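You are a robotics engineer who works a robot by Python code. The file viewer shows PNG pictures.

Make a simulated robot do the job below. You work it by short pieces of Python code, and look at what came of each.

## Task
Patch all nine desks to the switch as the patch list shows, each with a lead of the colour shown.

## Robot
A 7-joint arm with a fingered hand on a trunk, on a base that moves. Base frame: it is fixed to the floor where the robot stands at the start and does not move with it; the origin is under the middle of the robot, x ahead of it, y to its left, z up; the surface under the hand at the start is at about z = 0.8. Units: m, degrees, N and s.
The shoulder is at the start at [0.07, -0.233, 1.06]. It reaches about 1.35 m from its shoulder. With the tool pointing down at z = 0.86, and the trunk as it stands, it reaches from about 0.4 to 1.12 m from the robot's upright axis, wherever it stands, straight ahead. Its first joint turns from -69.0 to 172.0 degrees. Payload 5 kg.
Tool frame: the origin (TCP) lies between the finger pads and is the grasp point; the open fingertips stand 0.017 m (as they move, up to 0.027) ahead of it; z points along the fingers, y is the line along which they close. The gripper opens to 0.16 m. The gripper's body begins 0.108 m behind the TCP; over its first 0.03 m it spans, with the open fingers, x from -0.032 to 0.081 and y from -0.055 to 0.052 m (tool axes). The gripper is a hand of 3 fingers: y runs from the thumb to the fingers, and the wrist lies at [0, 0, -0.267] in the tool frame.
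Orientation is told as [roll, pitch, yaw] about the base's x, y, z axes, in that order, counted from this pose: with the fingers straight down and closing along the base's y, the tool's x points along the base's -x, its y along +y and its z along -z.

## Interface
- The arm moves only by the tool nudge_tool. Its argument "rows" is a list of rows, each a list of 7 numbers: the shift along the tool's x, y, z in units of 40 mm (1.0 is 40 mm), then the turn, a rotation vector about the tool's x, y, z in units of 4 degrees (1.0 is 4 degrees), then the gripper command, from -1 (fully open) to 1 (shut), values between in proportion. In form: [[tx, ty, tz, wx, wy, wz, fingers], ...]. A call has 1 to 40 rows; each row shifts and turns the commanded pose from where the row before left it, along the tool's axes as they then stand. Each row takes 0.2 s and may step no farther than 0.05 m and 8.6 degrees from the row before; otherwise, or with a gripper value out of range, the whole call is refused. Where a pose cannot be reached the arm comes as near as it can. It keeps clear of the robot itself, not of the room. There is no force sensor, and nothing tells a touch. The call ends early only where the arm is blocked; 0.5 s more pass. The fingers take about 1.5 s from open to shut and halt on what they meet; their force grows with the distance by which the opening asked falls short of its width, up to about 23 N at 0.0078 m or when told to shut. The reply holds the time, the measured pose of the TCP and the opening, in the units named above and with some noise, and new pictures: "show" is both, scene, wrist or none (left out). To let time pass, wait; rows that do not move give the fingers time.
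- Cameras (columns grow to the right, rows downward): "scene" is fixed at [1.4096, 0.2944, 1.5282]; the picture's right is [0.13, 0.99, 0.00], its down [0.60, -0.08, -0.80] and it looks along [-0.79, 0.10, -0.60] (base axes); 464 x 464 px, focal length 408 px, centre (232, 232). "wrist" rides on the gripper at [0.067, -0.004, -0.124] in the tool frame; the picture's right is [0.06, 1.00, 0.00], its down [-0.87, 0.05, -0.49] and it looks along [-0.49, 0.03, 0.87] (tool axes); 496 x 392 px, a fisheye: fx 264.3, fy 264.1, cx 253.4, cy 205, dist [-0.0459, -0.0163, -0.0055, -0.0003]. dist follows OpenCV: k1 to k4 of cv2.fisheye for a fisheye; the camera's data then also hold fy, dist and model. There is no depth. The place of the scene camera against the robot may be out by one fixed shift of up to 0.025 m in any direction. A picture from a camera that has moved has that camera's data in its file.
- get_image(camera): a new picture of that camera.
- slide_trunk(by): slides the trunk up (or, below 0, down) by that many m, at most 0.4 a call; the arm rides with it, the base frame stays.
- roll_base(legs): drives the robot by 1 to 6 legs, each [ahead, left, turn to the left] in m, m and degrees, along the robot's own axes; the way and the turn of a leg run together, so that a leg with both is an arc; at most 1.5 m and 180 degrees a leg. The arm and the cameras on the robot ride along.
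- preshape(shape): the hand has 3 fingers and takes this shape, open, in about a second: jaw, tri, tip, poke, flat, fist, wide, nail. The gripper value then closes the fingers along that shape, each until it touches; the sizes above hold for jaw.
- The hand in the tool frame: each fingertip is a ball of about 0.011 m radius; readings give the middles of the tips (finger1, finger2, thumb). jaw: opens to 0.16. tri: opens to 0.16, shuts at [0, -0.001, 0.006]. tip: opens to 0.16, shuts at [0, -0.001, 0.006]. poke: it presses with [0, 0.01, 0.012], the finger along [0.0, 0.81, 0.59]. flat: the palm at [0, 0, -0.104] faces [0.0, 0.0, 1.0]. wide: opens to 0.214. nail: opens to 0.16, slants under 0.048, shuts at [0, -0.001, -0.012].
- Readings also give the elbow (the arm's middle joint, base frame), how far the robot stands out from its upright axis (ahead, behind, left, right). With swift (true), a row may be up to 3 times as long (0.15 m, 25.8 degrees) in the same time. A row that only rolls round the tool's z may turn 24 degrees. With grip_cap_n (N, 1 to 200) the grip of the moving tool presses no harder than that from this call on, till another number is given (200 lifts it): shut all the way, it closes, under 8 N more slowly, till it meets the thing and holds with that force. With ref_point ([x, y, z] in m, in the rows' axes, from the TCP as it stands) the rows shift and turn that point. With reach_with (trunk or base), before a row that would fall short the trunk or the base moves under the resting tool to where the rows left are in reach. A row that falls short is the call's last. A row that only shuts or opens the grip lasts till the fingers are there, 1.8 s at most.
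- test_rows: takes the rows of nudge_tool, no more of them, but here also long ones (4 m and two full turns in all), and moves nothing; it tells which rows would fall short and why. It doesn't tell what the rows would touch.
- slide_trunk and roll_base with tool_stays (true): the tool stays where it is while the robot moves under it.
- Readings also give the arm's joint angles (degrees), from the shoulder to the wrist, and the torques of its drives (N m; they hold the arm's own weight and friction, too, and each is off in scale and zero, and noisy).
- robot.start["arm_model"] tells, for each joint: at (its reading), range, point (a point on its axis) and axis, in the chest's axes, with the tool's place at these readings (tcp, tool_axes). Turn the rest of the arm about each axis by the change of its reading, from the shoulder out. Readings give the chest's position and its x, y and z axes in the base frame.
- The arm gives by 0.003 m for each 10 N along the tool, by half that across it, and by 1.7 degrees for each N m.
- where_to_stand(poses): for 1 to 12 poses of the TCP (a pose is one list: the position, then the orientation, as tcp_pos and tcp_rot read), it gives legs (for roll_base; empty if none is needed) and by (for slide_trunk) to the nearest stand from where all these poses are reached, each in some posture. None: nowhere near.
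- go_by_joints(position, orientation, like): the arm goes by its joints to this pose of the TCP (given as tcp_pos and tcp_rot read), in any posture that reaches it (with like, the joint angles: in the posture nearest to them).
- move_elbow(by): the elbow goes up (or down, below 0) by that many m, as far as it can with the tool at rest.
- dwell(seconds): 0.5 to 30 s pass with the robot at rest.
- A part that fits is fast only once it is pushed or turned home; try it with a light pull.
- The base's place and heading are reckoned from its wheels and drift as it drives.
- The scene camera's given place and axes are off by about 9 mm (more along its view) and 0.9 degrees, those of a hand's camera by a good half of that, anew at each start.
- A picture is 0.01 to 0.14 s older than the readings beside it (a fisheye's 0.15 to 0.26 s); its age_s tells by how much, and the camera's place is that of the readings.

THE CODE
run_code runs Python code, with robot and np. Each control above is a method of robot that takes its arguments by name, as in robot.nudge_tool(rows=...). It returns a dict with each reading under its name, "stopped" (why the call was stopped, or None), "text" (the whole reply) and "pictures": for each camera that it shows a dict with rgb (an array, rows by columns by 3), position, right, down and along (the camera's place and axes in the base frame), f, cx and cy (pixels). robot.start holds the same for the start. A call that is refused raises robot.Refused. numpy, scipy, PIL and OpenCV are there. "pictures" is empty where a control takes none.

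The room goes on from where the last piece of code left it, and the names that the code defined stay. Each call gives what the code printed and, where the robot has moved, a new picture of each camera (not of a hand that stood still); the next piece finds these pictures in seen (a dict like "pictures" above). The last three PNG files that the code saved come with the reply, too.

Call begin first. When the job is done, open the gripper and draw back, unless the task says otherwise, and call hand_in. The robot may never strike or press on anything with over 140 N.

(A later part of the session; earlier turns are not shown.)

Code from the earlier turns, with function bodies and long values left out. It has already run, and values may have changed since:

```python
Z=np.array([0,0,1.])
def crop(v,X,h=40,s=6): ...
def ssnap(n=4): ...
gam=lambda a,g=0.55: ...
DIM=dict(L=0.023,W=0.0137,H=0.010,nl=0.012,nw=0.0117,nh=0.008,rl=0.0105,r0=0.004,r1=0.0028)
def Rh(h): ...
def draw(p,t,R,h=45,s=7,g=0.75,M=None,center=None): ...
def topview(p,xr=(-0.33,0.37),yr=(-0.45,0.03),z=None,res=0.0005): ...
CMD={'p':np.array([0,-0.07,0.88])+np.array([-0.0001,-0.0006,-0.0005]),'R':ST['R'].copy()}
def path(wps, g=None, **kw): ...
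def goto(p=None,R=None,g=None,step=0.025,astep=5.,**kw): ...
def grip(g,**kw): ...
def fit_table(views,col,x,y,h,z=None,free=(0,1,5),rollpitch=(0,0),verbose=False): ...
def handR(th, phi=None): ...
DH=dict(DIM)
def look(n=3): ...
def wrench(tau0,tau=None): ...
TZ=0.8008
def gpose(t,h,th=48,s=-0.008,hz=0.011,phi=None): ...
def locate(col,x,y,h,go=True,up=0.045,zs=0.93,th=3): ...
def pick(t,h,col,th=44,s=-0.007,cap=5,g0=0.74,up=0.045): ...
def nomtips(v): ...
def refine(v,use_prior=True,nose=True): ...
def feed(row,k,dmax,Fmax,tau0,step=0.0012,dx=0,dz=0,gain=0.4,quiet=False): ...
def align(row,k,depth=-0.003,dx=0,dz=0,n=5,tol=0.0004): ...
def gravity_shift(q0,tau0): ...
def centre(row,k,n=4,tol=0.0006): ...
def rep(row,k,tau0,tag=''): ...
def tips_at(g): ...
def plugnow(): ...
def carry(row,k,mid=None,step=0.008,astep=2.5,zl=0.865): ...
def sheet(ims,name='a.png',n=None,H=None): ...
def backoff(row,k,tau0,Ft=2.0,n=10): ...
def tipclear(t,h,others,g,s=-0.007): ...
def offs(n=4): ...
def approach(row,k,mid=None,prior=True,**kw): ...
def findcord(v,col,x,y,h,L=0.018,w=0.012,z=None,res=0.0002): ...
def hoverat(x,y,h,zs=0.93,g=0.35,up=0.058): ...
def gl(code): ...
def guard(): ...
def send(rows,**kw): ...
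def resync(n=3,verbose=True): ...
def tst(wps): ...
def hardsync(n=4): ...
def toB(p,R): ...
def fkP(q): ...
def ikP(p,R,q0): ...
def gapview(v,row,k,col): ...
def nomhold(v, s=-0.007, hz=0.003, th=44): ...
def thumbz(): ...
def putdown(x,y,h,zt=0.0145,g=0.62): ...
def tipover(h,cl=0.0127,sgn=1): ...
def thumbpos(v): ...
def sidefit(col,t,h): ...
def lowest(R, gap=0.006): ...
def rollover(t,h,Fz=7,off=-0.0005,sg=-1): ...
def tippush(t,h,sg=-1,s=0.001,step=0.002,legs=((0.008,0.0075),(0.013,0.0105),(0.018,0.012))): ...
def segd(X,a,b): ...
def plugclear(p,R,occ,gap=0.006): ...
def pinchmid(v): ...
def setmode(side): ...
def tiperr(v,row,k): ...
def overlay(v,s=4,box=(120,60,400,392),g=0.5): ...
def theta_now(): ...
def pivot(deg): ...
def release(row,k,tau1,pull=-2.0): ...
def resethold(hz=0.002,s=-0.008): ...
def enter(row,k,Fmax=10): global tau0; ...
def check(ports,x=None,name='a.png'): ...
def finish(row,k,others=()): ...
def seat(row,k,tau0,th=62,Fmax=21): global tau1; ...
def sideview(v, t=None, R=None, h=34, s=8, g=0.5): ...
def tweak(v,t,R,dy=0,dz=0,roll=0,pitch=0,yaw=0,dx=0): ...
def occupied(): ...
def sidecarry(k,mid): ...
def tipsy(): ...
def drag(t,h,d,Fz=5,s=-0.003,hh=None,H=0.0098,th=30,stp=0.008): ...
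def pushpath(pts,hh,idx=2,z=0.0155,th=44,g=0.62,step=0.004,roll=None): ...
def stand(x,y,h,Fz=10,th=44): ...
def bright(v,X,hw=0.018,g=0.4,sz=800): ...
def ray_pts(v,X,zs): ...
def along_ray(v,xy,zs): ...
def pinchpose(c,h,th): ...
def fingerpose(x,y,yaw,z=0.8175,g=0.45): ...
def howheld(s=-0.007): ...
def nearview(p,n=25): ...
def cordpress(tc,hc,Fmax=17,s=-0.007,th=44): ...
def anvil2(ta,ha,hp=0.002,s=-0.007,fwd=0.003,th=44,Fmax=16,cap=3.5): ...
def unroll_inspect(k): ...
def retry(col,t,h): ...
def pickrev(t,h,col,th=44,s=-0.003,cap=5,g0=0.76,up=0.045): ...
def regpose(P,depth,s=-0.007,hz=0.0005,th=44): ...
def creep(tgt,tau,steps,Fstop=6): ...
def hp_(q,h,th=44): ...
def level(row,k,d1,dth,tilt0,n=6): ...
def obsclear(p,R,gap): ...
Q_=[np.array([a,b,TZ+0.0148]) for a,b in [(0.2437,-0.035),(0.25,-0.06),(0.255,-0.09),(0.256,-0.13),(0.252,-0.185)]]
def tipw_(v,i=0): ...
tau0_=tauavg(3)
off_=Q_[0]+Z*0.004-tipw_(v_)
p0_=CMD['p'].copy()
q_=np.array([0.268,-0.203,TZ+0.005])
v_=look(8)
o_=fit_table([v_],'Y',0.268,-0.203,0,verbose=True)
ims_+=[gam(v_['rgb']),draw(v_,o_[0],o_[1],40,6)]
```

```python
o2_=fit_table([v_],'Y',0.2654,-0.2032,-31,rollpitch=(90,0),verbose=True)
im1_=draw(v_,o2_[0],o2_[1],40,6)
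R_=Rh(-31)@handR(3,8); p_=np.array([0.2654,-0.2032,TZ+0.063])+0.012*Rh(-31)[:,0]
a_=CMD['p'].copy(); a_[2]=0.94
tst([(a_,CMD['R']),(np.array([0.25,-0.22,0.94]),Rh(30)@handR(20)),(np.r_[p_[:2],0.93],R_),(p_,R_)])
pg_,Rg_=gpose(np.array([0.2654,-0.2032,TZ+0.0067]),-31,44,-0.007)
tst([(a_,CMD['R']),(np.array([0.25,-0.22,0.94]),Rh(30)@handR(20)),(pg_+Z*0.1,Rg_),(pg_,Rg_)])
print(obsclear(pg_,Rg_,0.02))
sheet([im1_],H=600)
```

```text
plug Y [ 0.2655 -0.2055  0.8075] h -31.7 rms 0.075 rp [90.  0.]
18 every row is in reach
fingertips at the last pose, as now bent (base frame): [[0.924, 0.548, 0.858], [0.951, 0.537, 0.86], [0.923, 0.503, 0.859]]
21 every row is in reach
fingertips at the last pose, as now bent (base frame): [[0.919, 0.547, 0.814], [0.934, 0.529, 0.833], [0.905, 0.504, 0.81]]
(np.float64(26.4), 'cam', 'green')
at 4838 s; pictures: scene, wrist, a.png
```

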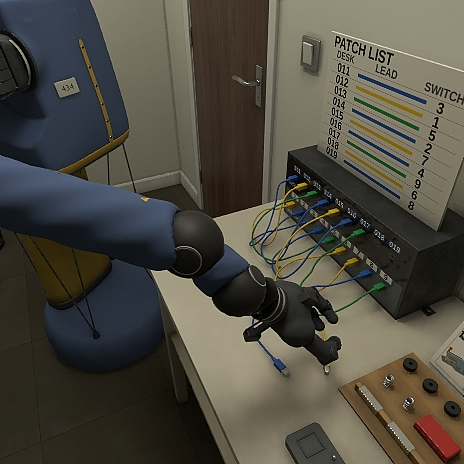

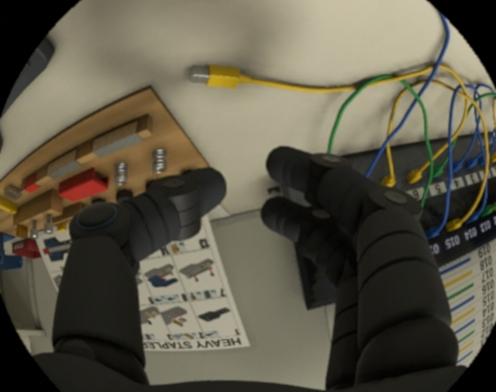

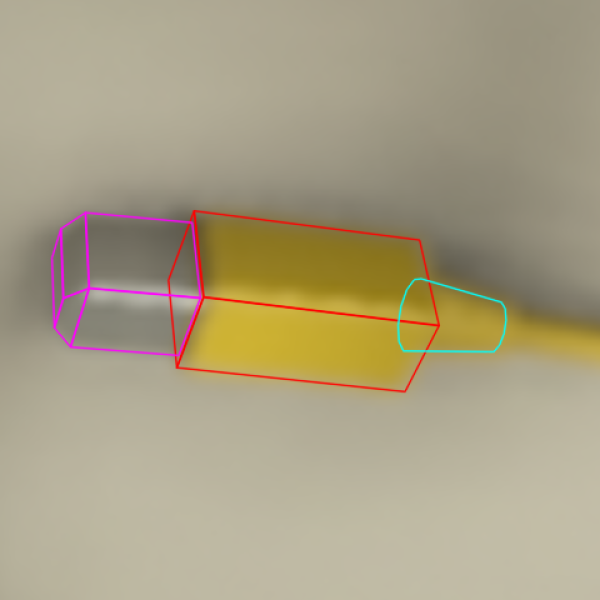

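```python
tY_=o2_[0].copy(); hY_=-31.7
tB_,hB_,v_,im_=locate('B',0.2275,-0.2767,19.9,zs=0.92)
sheet([im_,gam(v_['rgb']),gam(topview(v_,xr=(0.0,0.36),yr=(-0.38,-0.05)))],H=640)
```

```text
plug B [ 0.2284 -0.2901  0.8057] h 8.8 rms 0.033 rp [0. 0.]
at 4843 s; pictures: scene, wrist, a.png
```

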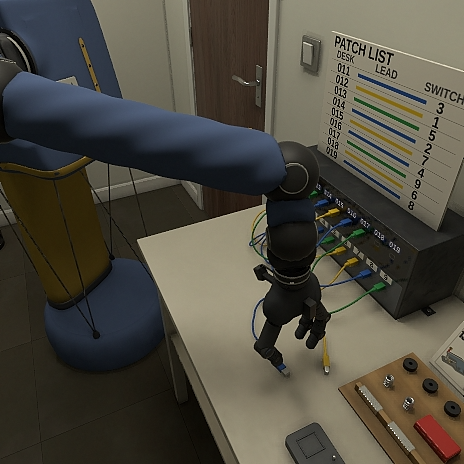

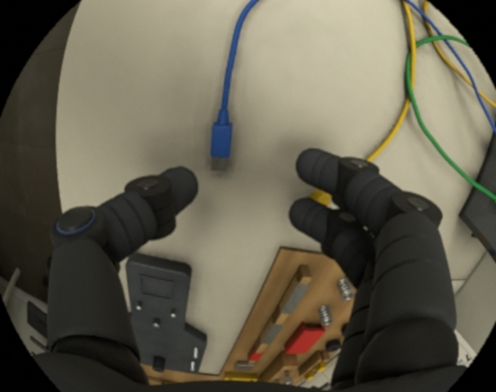

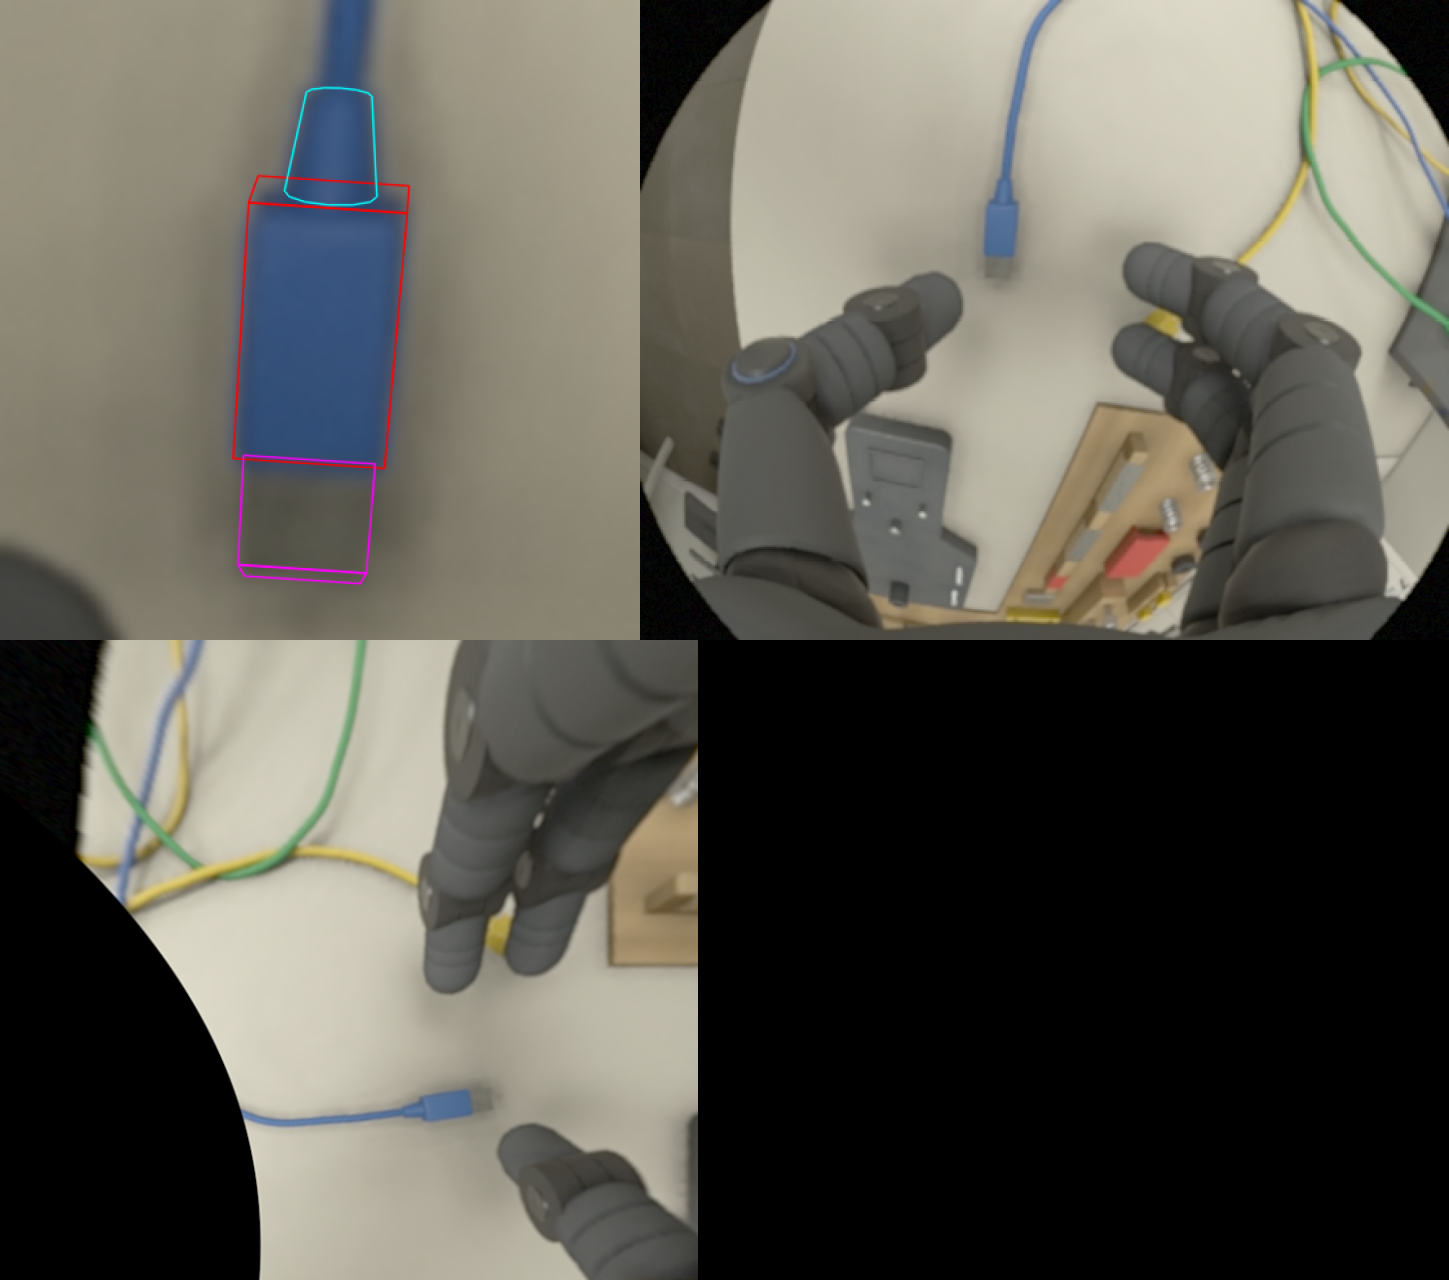

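```python
goto(CMD['p']+Z*0.01,Rh(10)@handR(30),g=0.7,step=0.01,astep=4)
pushpath([(0.2125,-0.316),(0.211,-0.29),(0.208,-0.255)],10,idx=2,z=0.0150,g=0.72,step=0.003)
goto(CMD['p']+Z*0.03,step=0.008)
v_=look(4)
sheet([gam(v_['rgb']),gam(topview(v_,xr=(0.1,0.36),yr=(-0.38,-0.12)))],H=640)
```

```text
resync [ 0.4 -2.2  1.3] [ 0.22 -0.06 -0.04]
at 4859 s; pictures: scene, wrist, a.png
```

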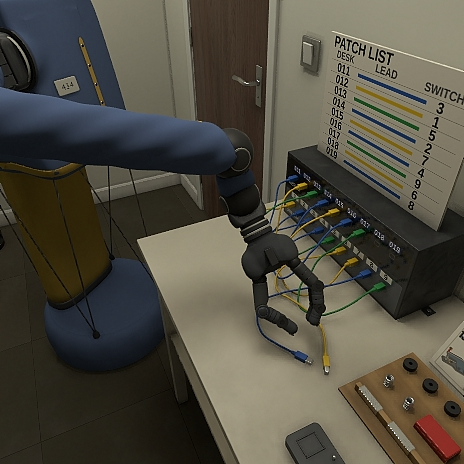

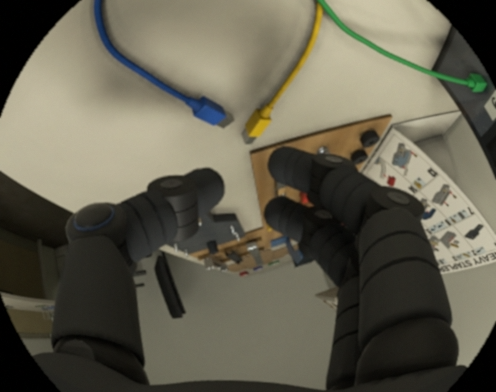

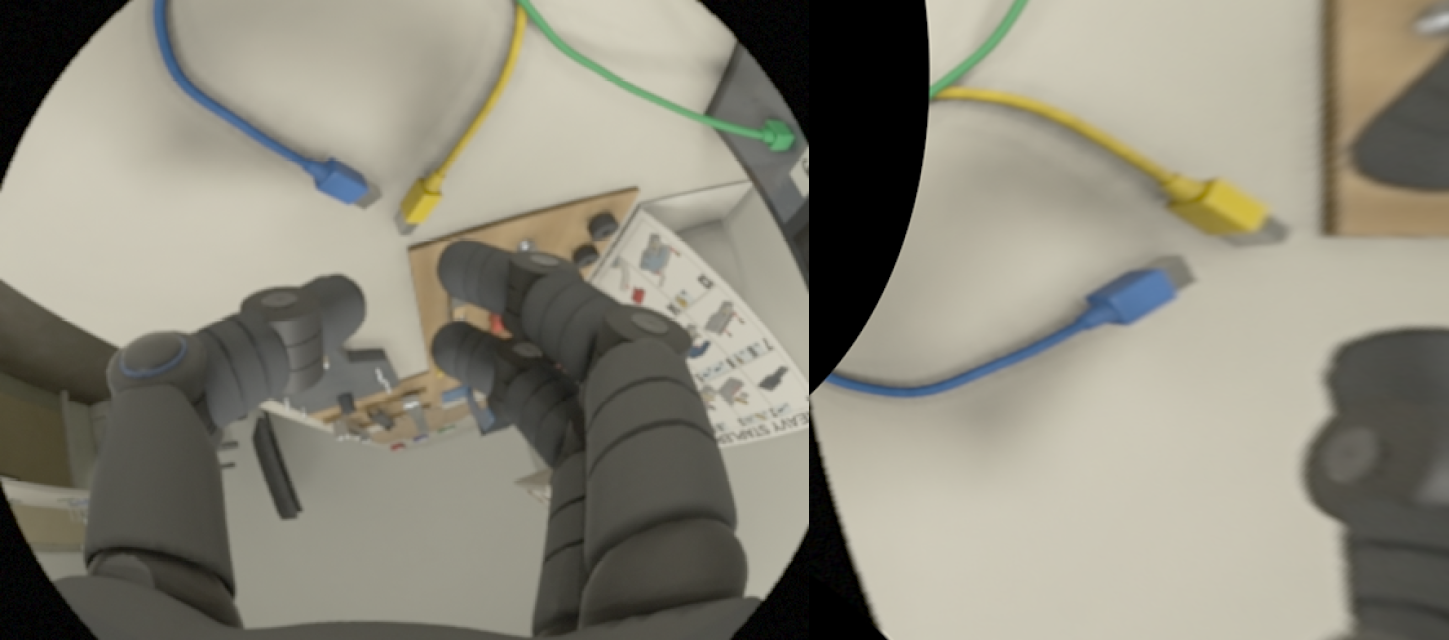

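```python
o_=fit_table([v_],'B',0.231,-0.24,27,verbose=True); tB_=o_[0]; hB_=o_[2]
A_=Rh(hB_); s0_=tB_+A_@np.array([0.012,0.022,0]); s1_=tB_+A_@np.array([0.008,-0.011,0]); print(s0_,s1_)
pushpath([s0_[:2],s1_[:2]],15,idx=0,z=0.0150,g=0.55,step=0.003)
goto(CMD['p']+Z*0.03,step=0.008)
v_=look(4)
sheet([gam(v_['rgb']),gam(topview(v_,xr=(0.1,0.36),yr=(-0.38,-0.12)))],H=640)
```

```text
plug B [ 0.2299 -0.2402  0.8057] h 30.9 rms 0.060 rp [0. 0.]
[ 0.2289 -0.2152  0.8057] [ 0.2424 -0.2456  0.8057]
resync [-0.7  2.3 -2.2] [-0.17  0.08 -0.03]
at 4870 s; pictures: scene, wrist, a.png
```

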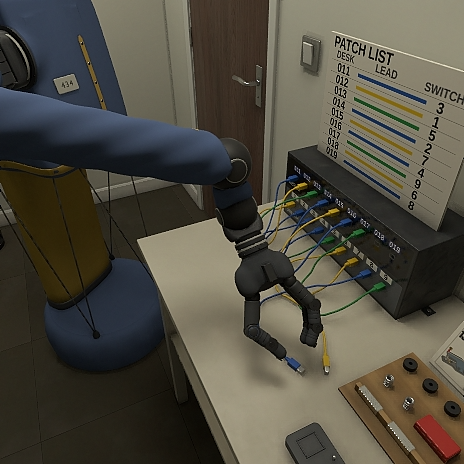

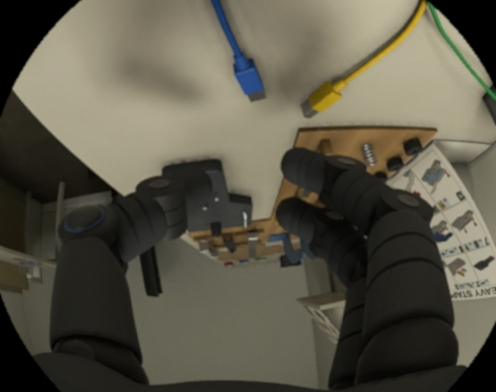

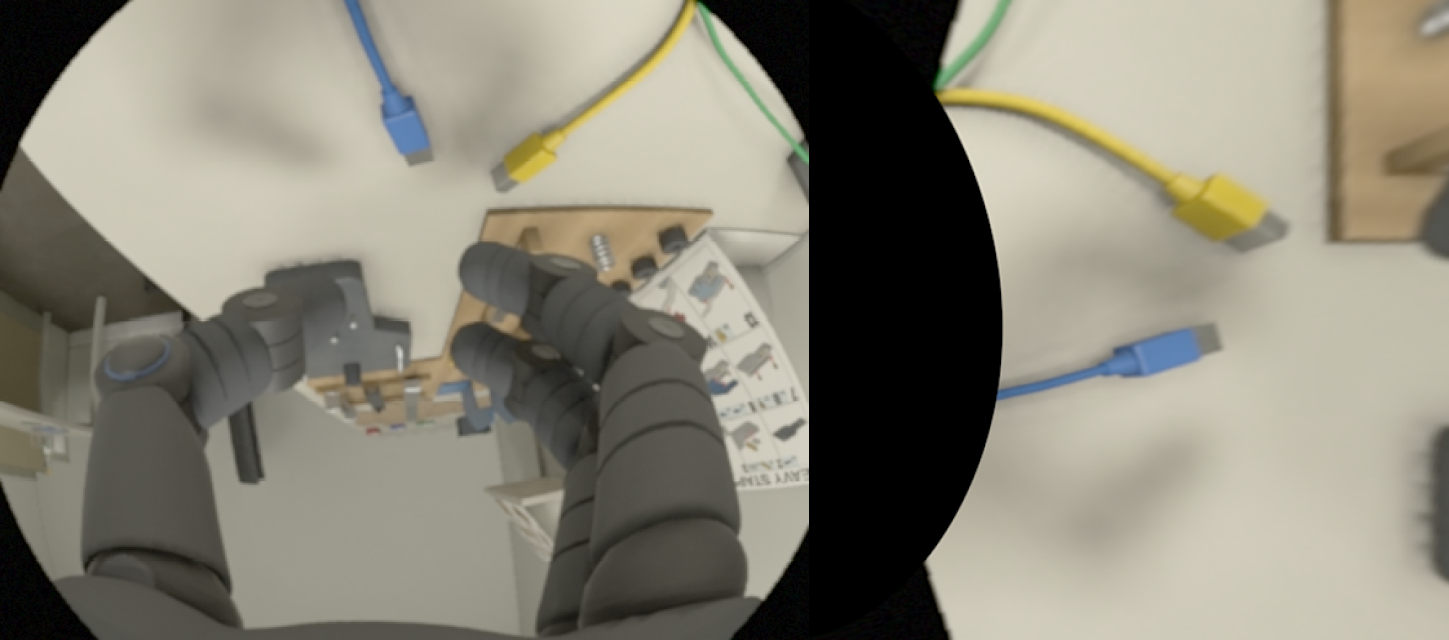

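```python
tB_,hB_,v_,imB_=locate('B',0.241,-0.263,15,go=False)
R_=Rh(-31)@handR(3,8); p_=np.array([0.2655,-0.2055,TZ+0.0049])+Rh(-31)@np.array([0.0127,0.0017,0.058])
goto(p_+Z*0.005,R_,step=0.012,astep=4)
v_=look(4)
o_=fit_table([v_],'Y',0.2655,-0.2055,-31.7,rollpitch=(90,0),verbose=True); tY_=o_[0]; hY_=o_[2]
of_=fit_table([v_],'Y',0.2655,-0.2055,-31.7,verbose=True)
sheet([imB_,draw(v_,o_[0],o_[1],40,6),draw(v_,of_[0],of_[1],40,6)],H=500)
```

```text
plug B [ 0.2399 -0.2623  0.8057] h 17.1 rms 0.035 rp [0. 0.]
plug Y [ 0.2641 -0.2027  0.8075] h -31.5 rms 0.102 rp [90.  0.]
plug Y [ 0.2652 -0.2034  0.8057] h -31.3 rms 0.066 rp [0. 0.]
at 4876 s; pictures: scene, wrist, a.png
```

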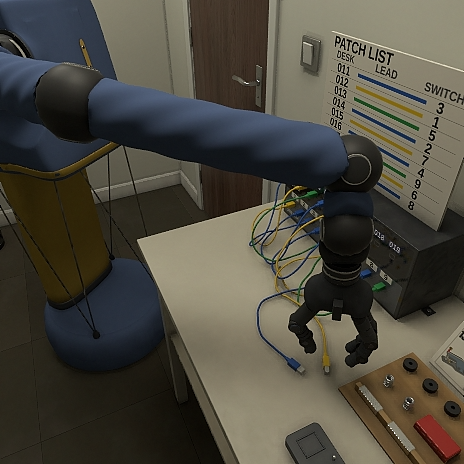

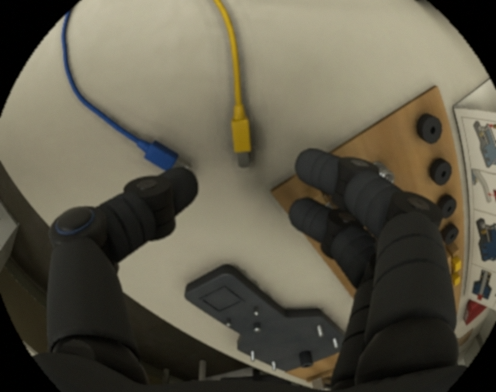

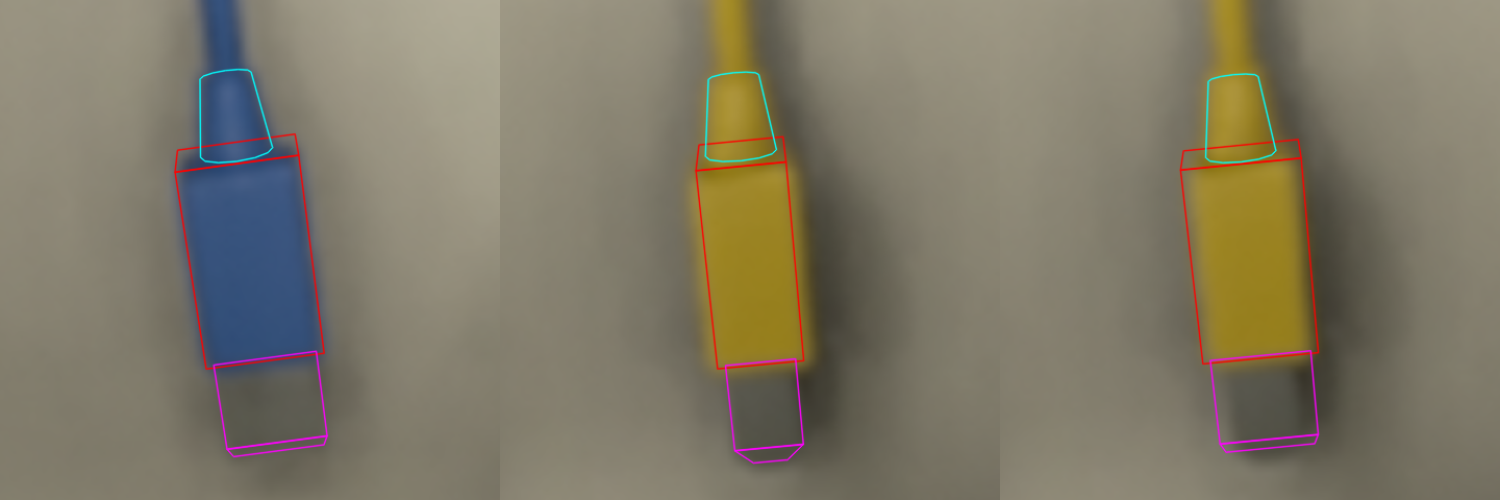

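```python
tY_=np.array([0.2645,-0.2030,TZ+0.0058]); hY_=-31.4
pg_,Rg_=gpose(tY_,hY_,44,-0.007)
goto(pg_+Z*0.05,Rg_,g=0.77,step=0.012,astep=4)
resync(3)
ims_=pick(tY_,hY_,'Y',g0=0.77)
sheet(ims_+howheld(),H=450)
```

```text
resync [ 0.2 -0.9  0.8] [0.05 0.06 0.12]
hand fit [ 0.13  0.84  2.07  1.36 -0.92  0.75  1.69 -2.34] rms 0.33 tip shift [0.12 1.15 2.47]
touch 4.5 pressed 5.0 [  1.8   2.7 -13.3]
hand fit [ 0.13  2.82 -0.15 -5.55  2.09  4.2   2.87 -3.47] rms 0.31 tip shift [ 0.05  4.56 -1.13]
hand fit [  0.01  -0.21  -0.88 -10.04   2.04  -0.82   3.62  -2.98] rms 0.34 tip shift [-0.   -0.64 -1.72]
tips in plug frame [[-6.9, 12.0, 8.4], [7.5, -10.7, 20.9], [-8.6, -17.9, 0.4]] gap 0.0029
at 4900 s; pictures: scene, wrist, a.png
```

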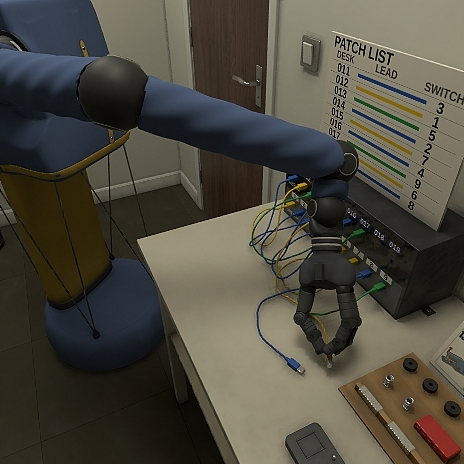

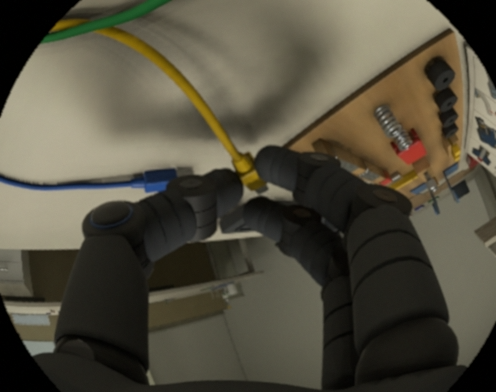

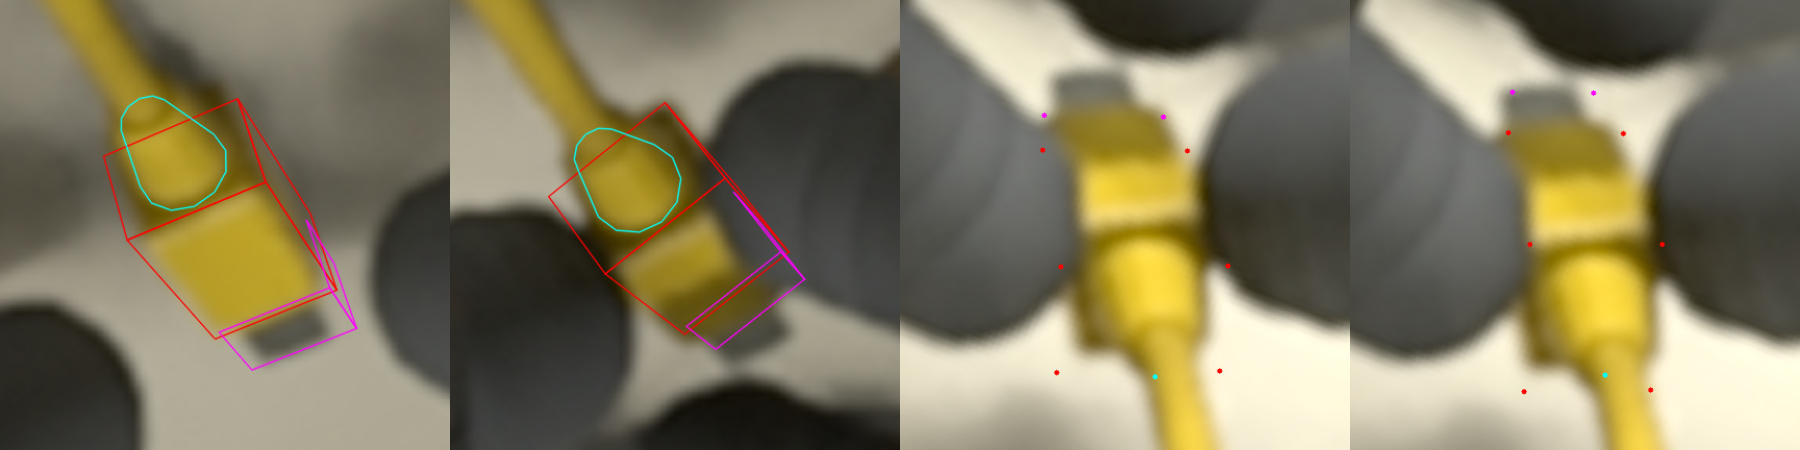

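```python
setmode(True)
v_,ims_=anvil2(tB_,hB_)
sheet(ims_,H=500)
```

```text
resync [-0.9  1.2 -0. ] [-0.07  0.06 -0.48]
(-0.3 10.5|-0) (0.0 8.7|-0) (-0.1 8.2|-2) (0.3 7.3|-5) (-0.4 7.0|-7) (-0.3 6.9|-9) (1.1 6.8|-10) (1.2 6.2|-15) (1.5 5.7|-14) (0.9 5.6|-14) (1.3 6.6|-17)
F [  0.9  -0.5 -16.6] tips 24.0
at 4929 s; pictures: scene, wrist, a.png
```

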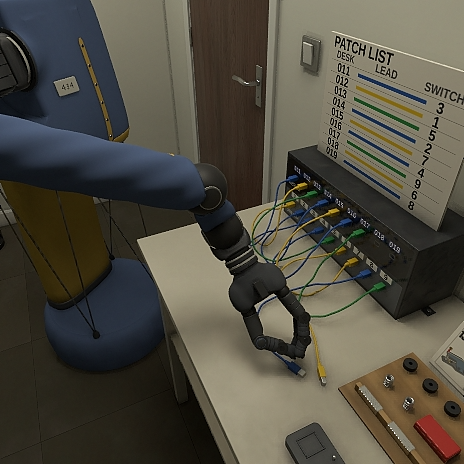

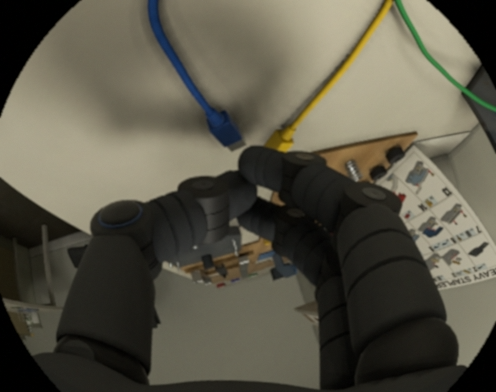

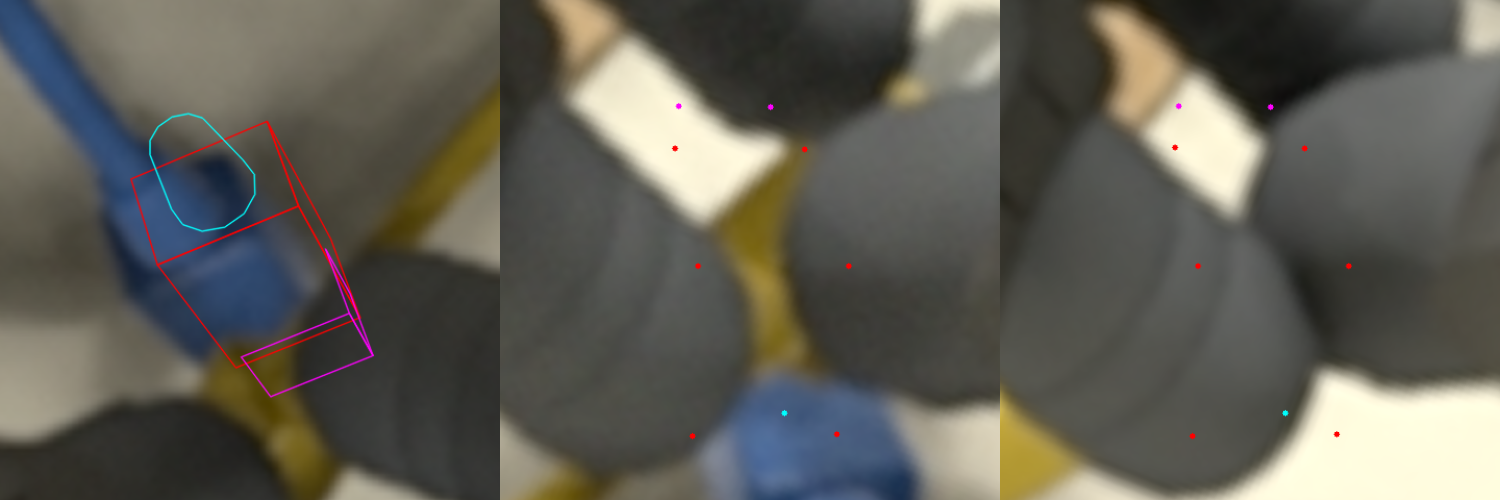

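```python
setmode(False)
grip(0.4)
goto(np.array([0.25,-0.24,0.92]),Rh(0)@handR(5,8),step=0.012,astep=4)
v_=look(6); p_=ssnap()
sheet([gam(v_['rgb']),gam(topview(v_,xr=(0.0,0.36),yr=(-0.38,-0.02))),gam(crop(p_,np.array([0.12,-0.17,0.81]),80,4))],H=640)
```

```text
at 4933 s; pictures: scene, wrist, a.png
```

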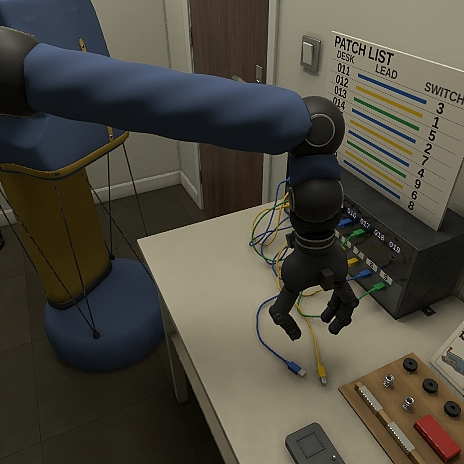

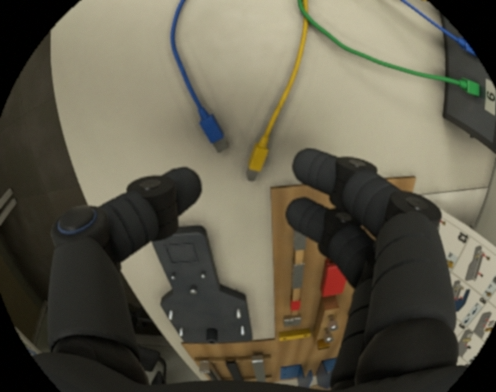

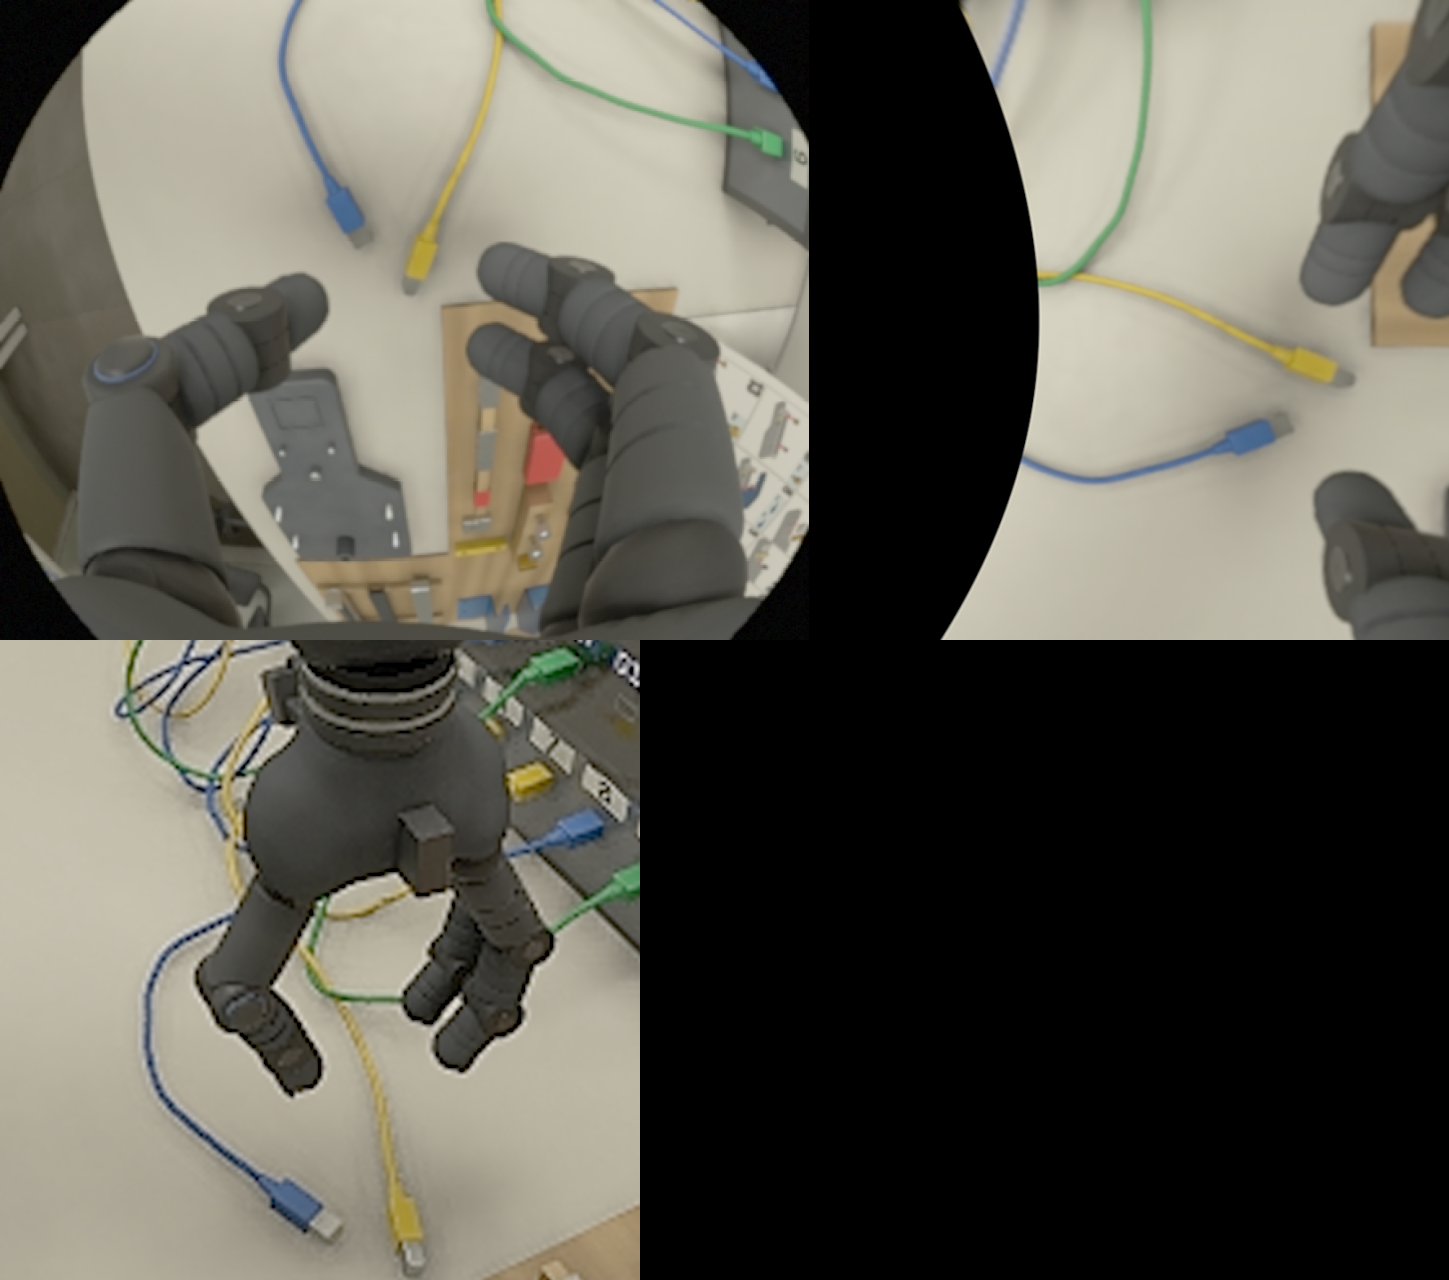

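```python
pushpath([(0.160,-0.312),(0.166,-0.28),(0.175,-0.252)],-20,idx=2,z=0.0142,th=3,g=0.72,step=0.003)
goto(np.array([0.25,-0.25,0.90]),Rh(-10)@handR(5,8),g=0.4,step=0.012,astep=4)
v_=look(6)
sheet([gam(v_['rgb']),gam(topview(v_,xr=(0.1,0.38),yr=(-0.38,-0.10)))],H=640)
```

```text
resync [-0.8 -0.1  0.1] [0.04 0.13 0.34]
at 4948 s; pictures: scene, wrist, a.png
```

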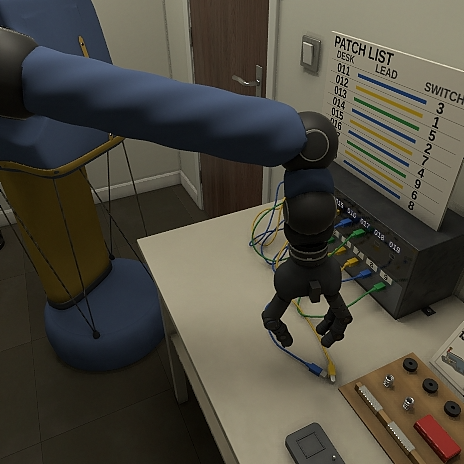

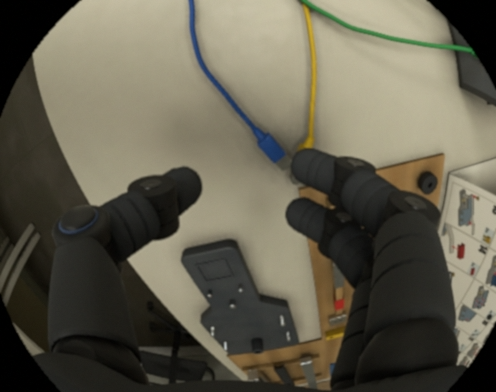

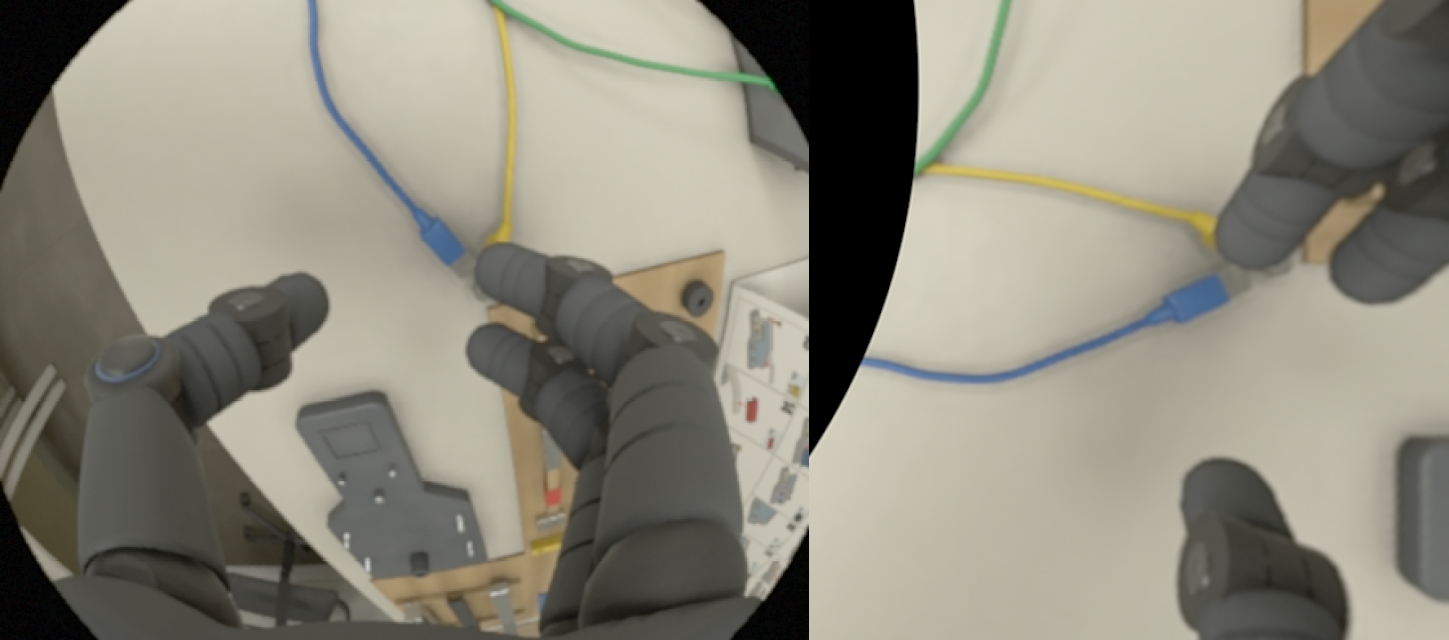

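```python
goto(np.array([0.262,-0.215,0.885]),Rh(10)@handR(5,8),step=0.012,astep=4)
v_=look(6)
o_=fit_table([v_],'B',0.27,-0.231,24,verbose=True); tB_=o_[0]; hB_=o_[2]
o2_=fit_table([v_],'Y',0.288,-0.205,-15,rollpitch=(90,0),verbose=True); tY_=o2_[0]; hY_=o2_[2]
sheet([gam(v_['rgb']),gam(topview(v_,xr=(0.18,0.38),yr=(-0.32,-0.12),res=0.0003)),draw(v_,o2_[0],o2_[1],40,6)],H=600)
```

```text
plug B [ 0.2682 -0.2301  0.8057] h 25.9 rms 0.037 rp [0. 0.]
plug Y [ 0.2856 -0.2044  0.8075] h -30.7 rms 0.064 rp [90.  0.]
at 4950 s; pictures: scene, wrist, a.png
```

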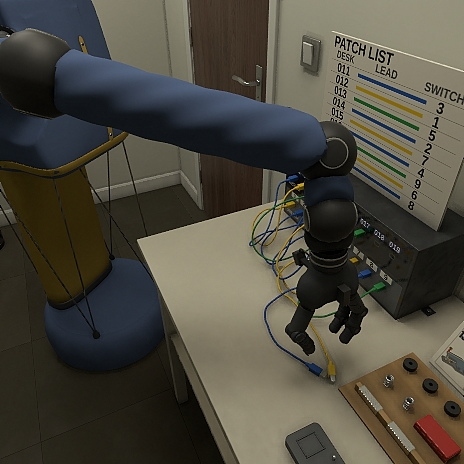

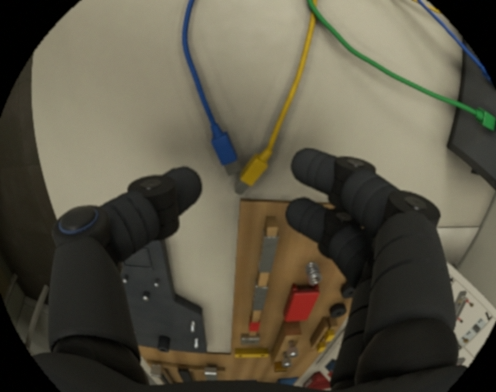

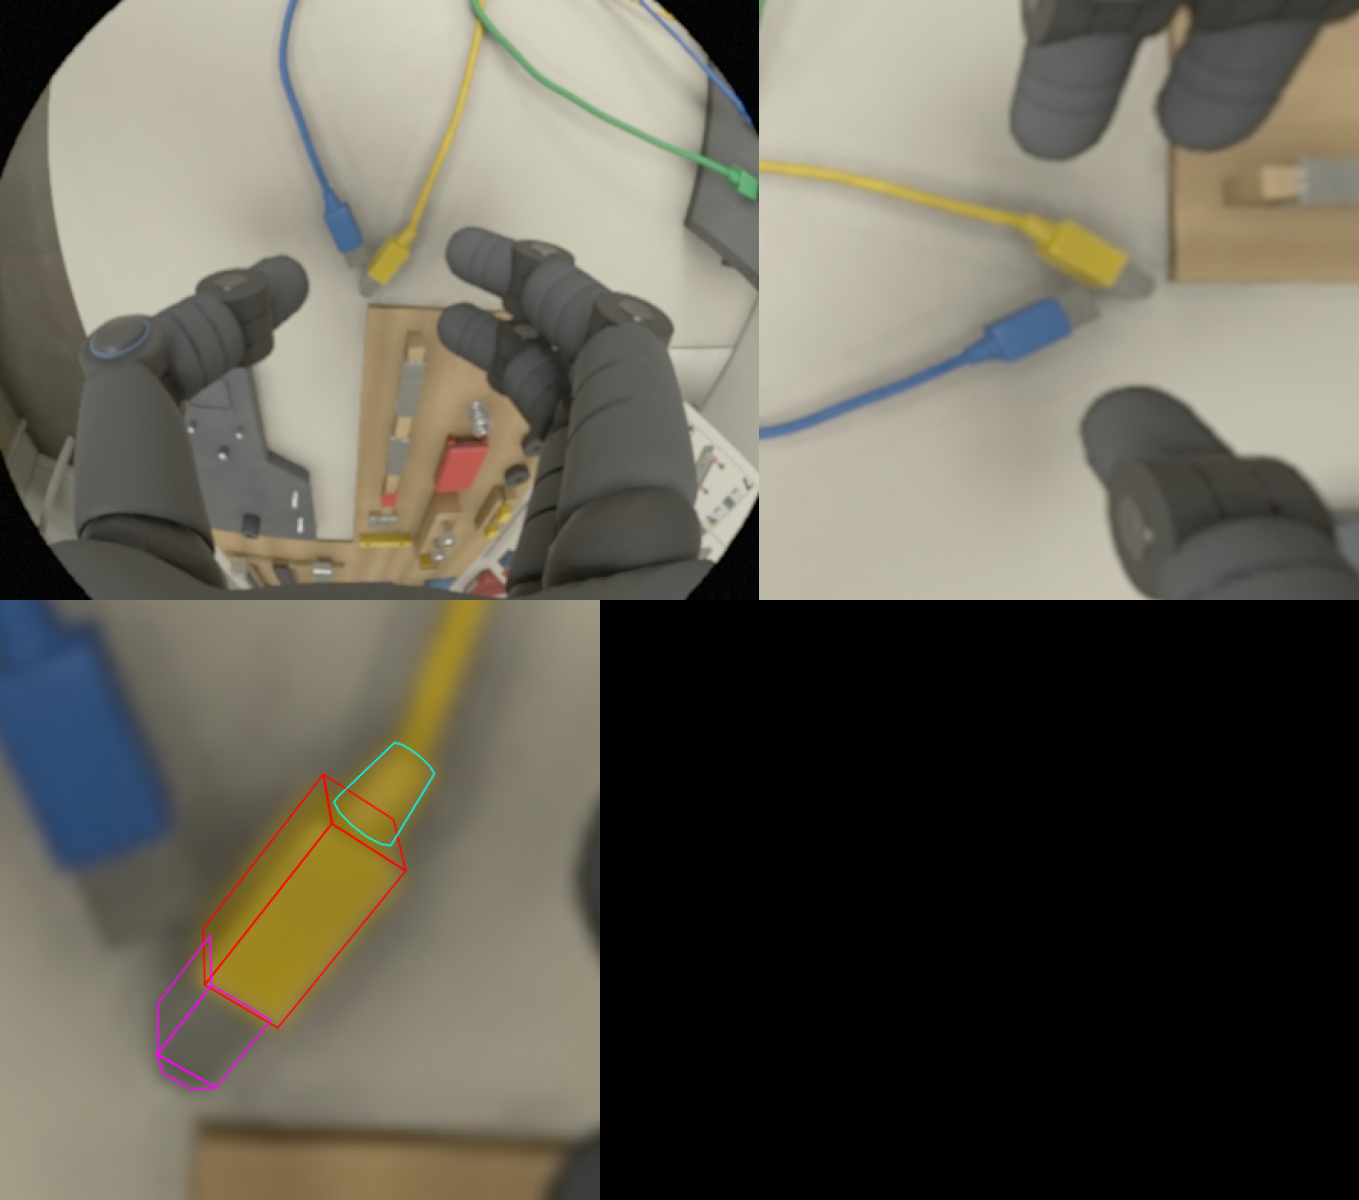

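```python
pushpath([(0.250,-0.2135),(0.262,-0.228),(0.274,-0.256)],15,idx=0,z=0.0148,g=0.55,step=0.003)
goto(np.array([0.275,-0.24,0.885]),Rh(0)@handR(5,8),g=0.35,step=0.012,astep=4)
v_=look(6)
sheet([gam(v_['rgb']),gam(topview(v_,xr=(0.16,0.38),yr=(-0.34,-0.12),res=0.0003))],H=600)
```

```text
resync [-0.2 -1.2  0.6] [0.22 0.21 0.11]
at 4965 s; pictures: scene, wrist, a.png
```

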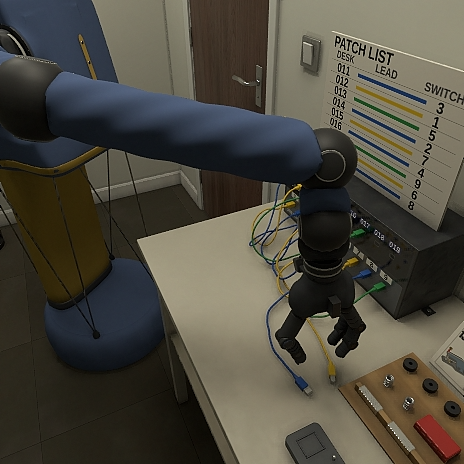

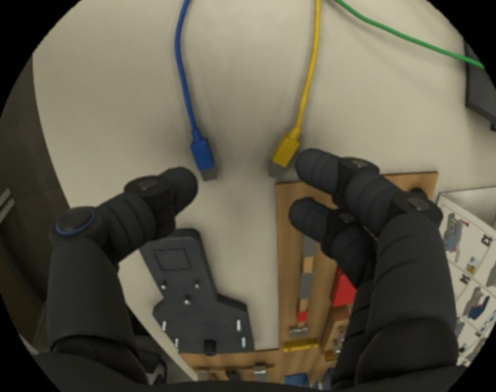

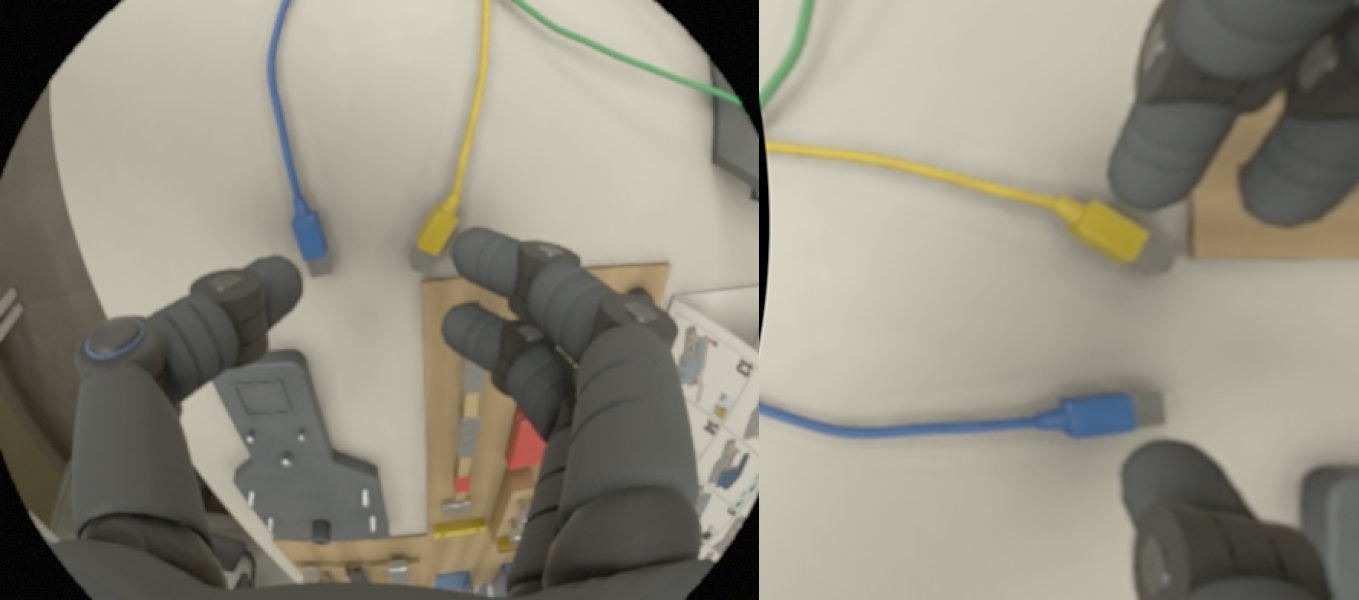

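```python
o_=fit_table([v_],'B',0.284,-0.272,5,verbose=True); tB_=o_[0]; hB_=o_[2]; imB_=draw(v_,o_[0],o_[1],40,6)
R_=Rh(-30)@handR(3,8); p_=np.array([0.287,-0.204,TZ+0.0049])+Rh(-30)@np.array([0.0127,0.0017,0.062])
pg_,Rg_=gpose(np.array([0.287,-0.204,TZ+0.0058]),-30,44,-0.007)
tst([(p_,R_),(pg_+Z*0.05,Rg_),(pg_,Rg_)]); print(obsclear(pg_,Rg_,0.02))
goto(p_,R_,step=0.012,astep=4)
v_=look(5)
o2_=fit_table([v_],'Y',0.287,-0.204,-30,rollpitch=(90,0),verbose=True); of_=fit_table([v_],'Y',0.287,-0.204,-30,verbose=True)
o3_=fit_table([v_],'B',tB_[0],tB_[1],hB_,verbose=True)
sheet([imB_,draw(v_,o2_[0],o2_[1],40,6),draw(v_,of_[0],of_[1],40,6)],H=500)
```

```text
plug B [ 0.283  -0.272   0.8057] h 7.9 rms 0.037 rp [0. 0.]
12 every row is in reach
fingertips at the last pose, as now bent (base frame): [[0.946, 0.567, 0.819], [0.962, 0.549, 0.837], [0.919, 0.497, 0.803]]
(np.float64(14.9), 'cam', 'green')
plug Y [ 0.2851 -0.2053  0.8075] h -30.0 rms 0.094 rp [90.  0.]
plug Y [ 0.2864 -0.2058  0.8057] h -29.6 rms 0.073 rp [0. 0.]
plug B [ 0.2817 -0.2745  0.8057] h 1.3 rms 0.042 rp [0. 0.]
at 4968 s; pictures: scene, wrist, a.png
```

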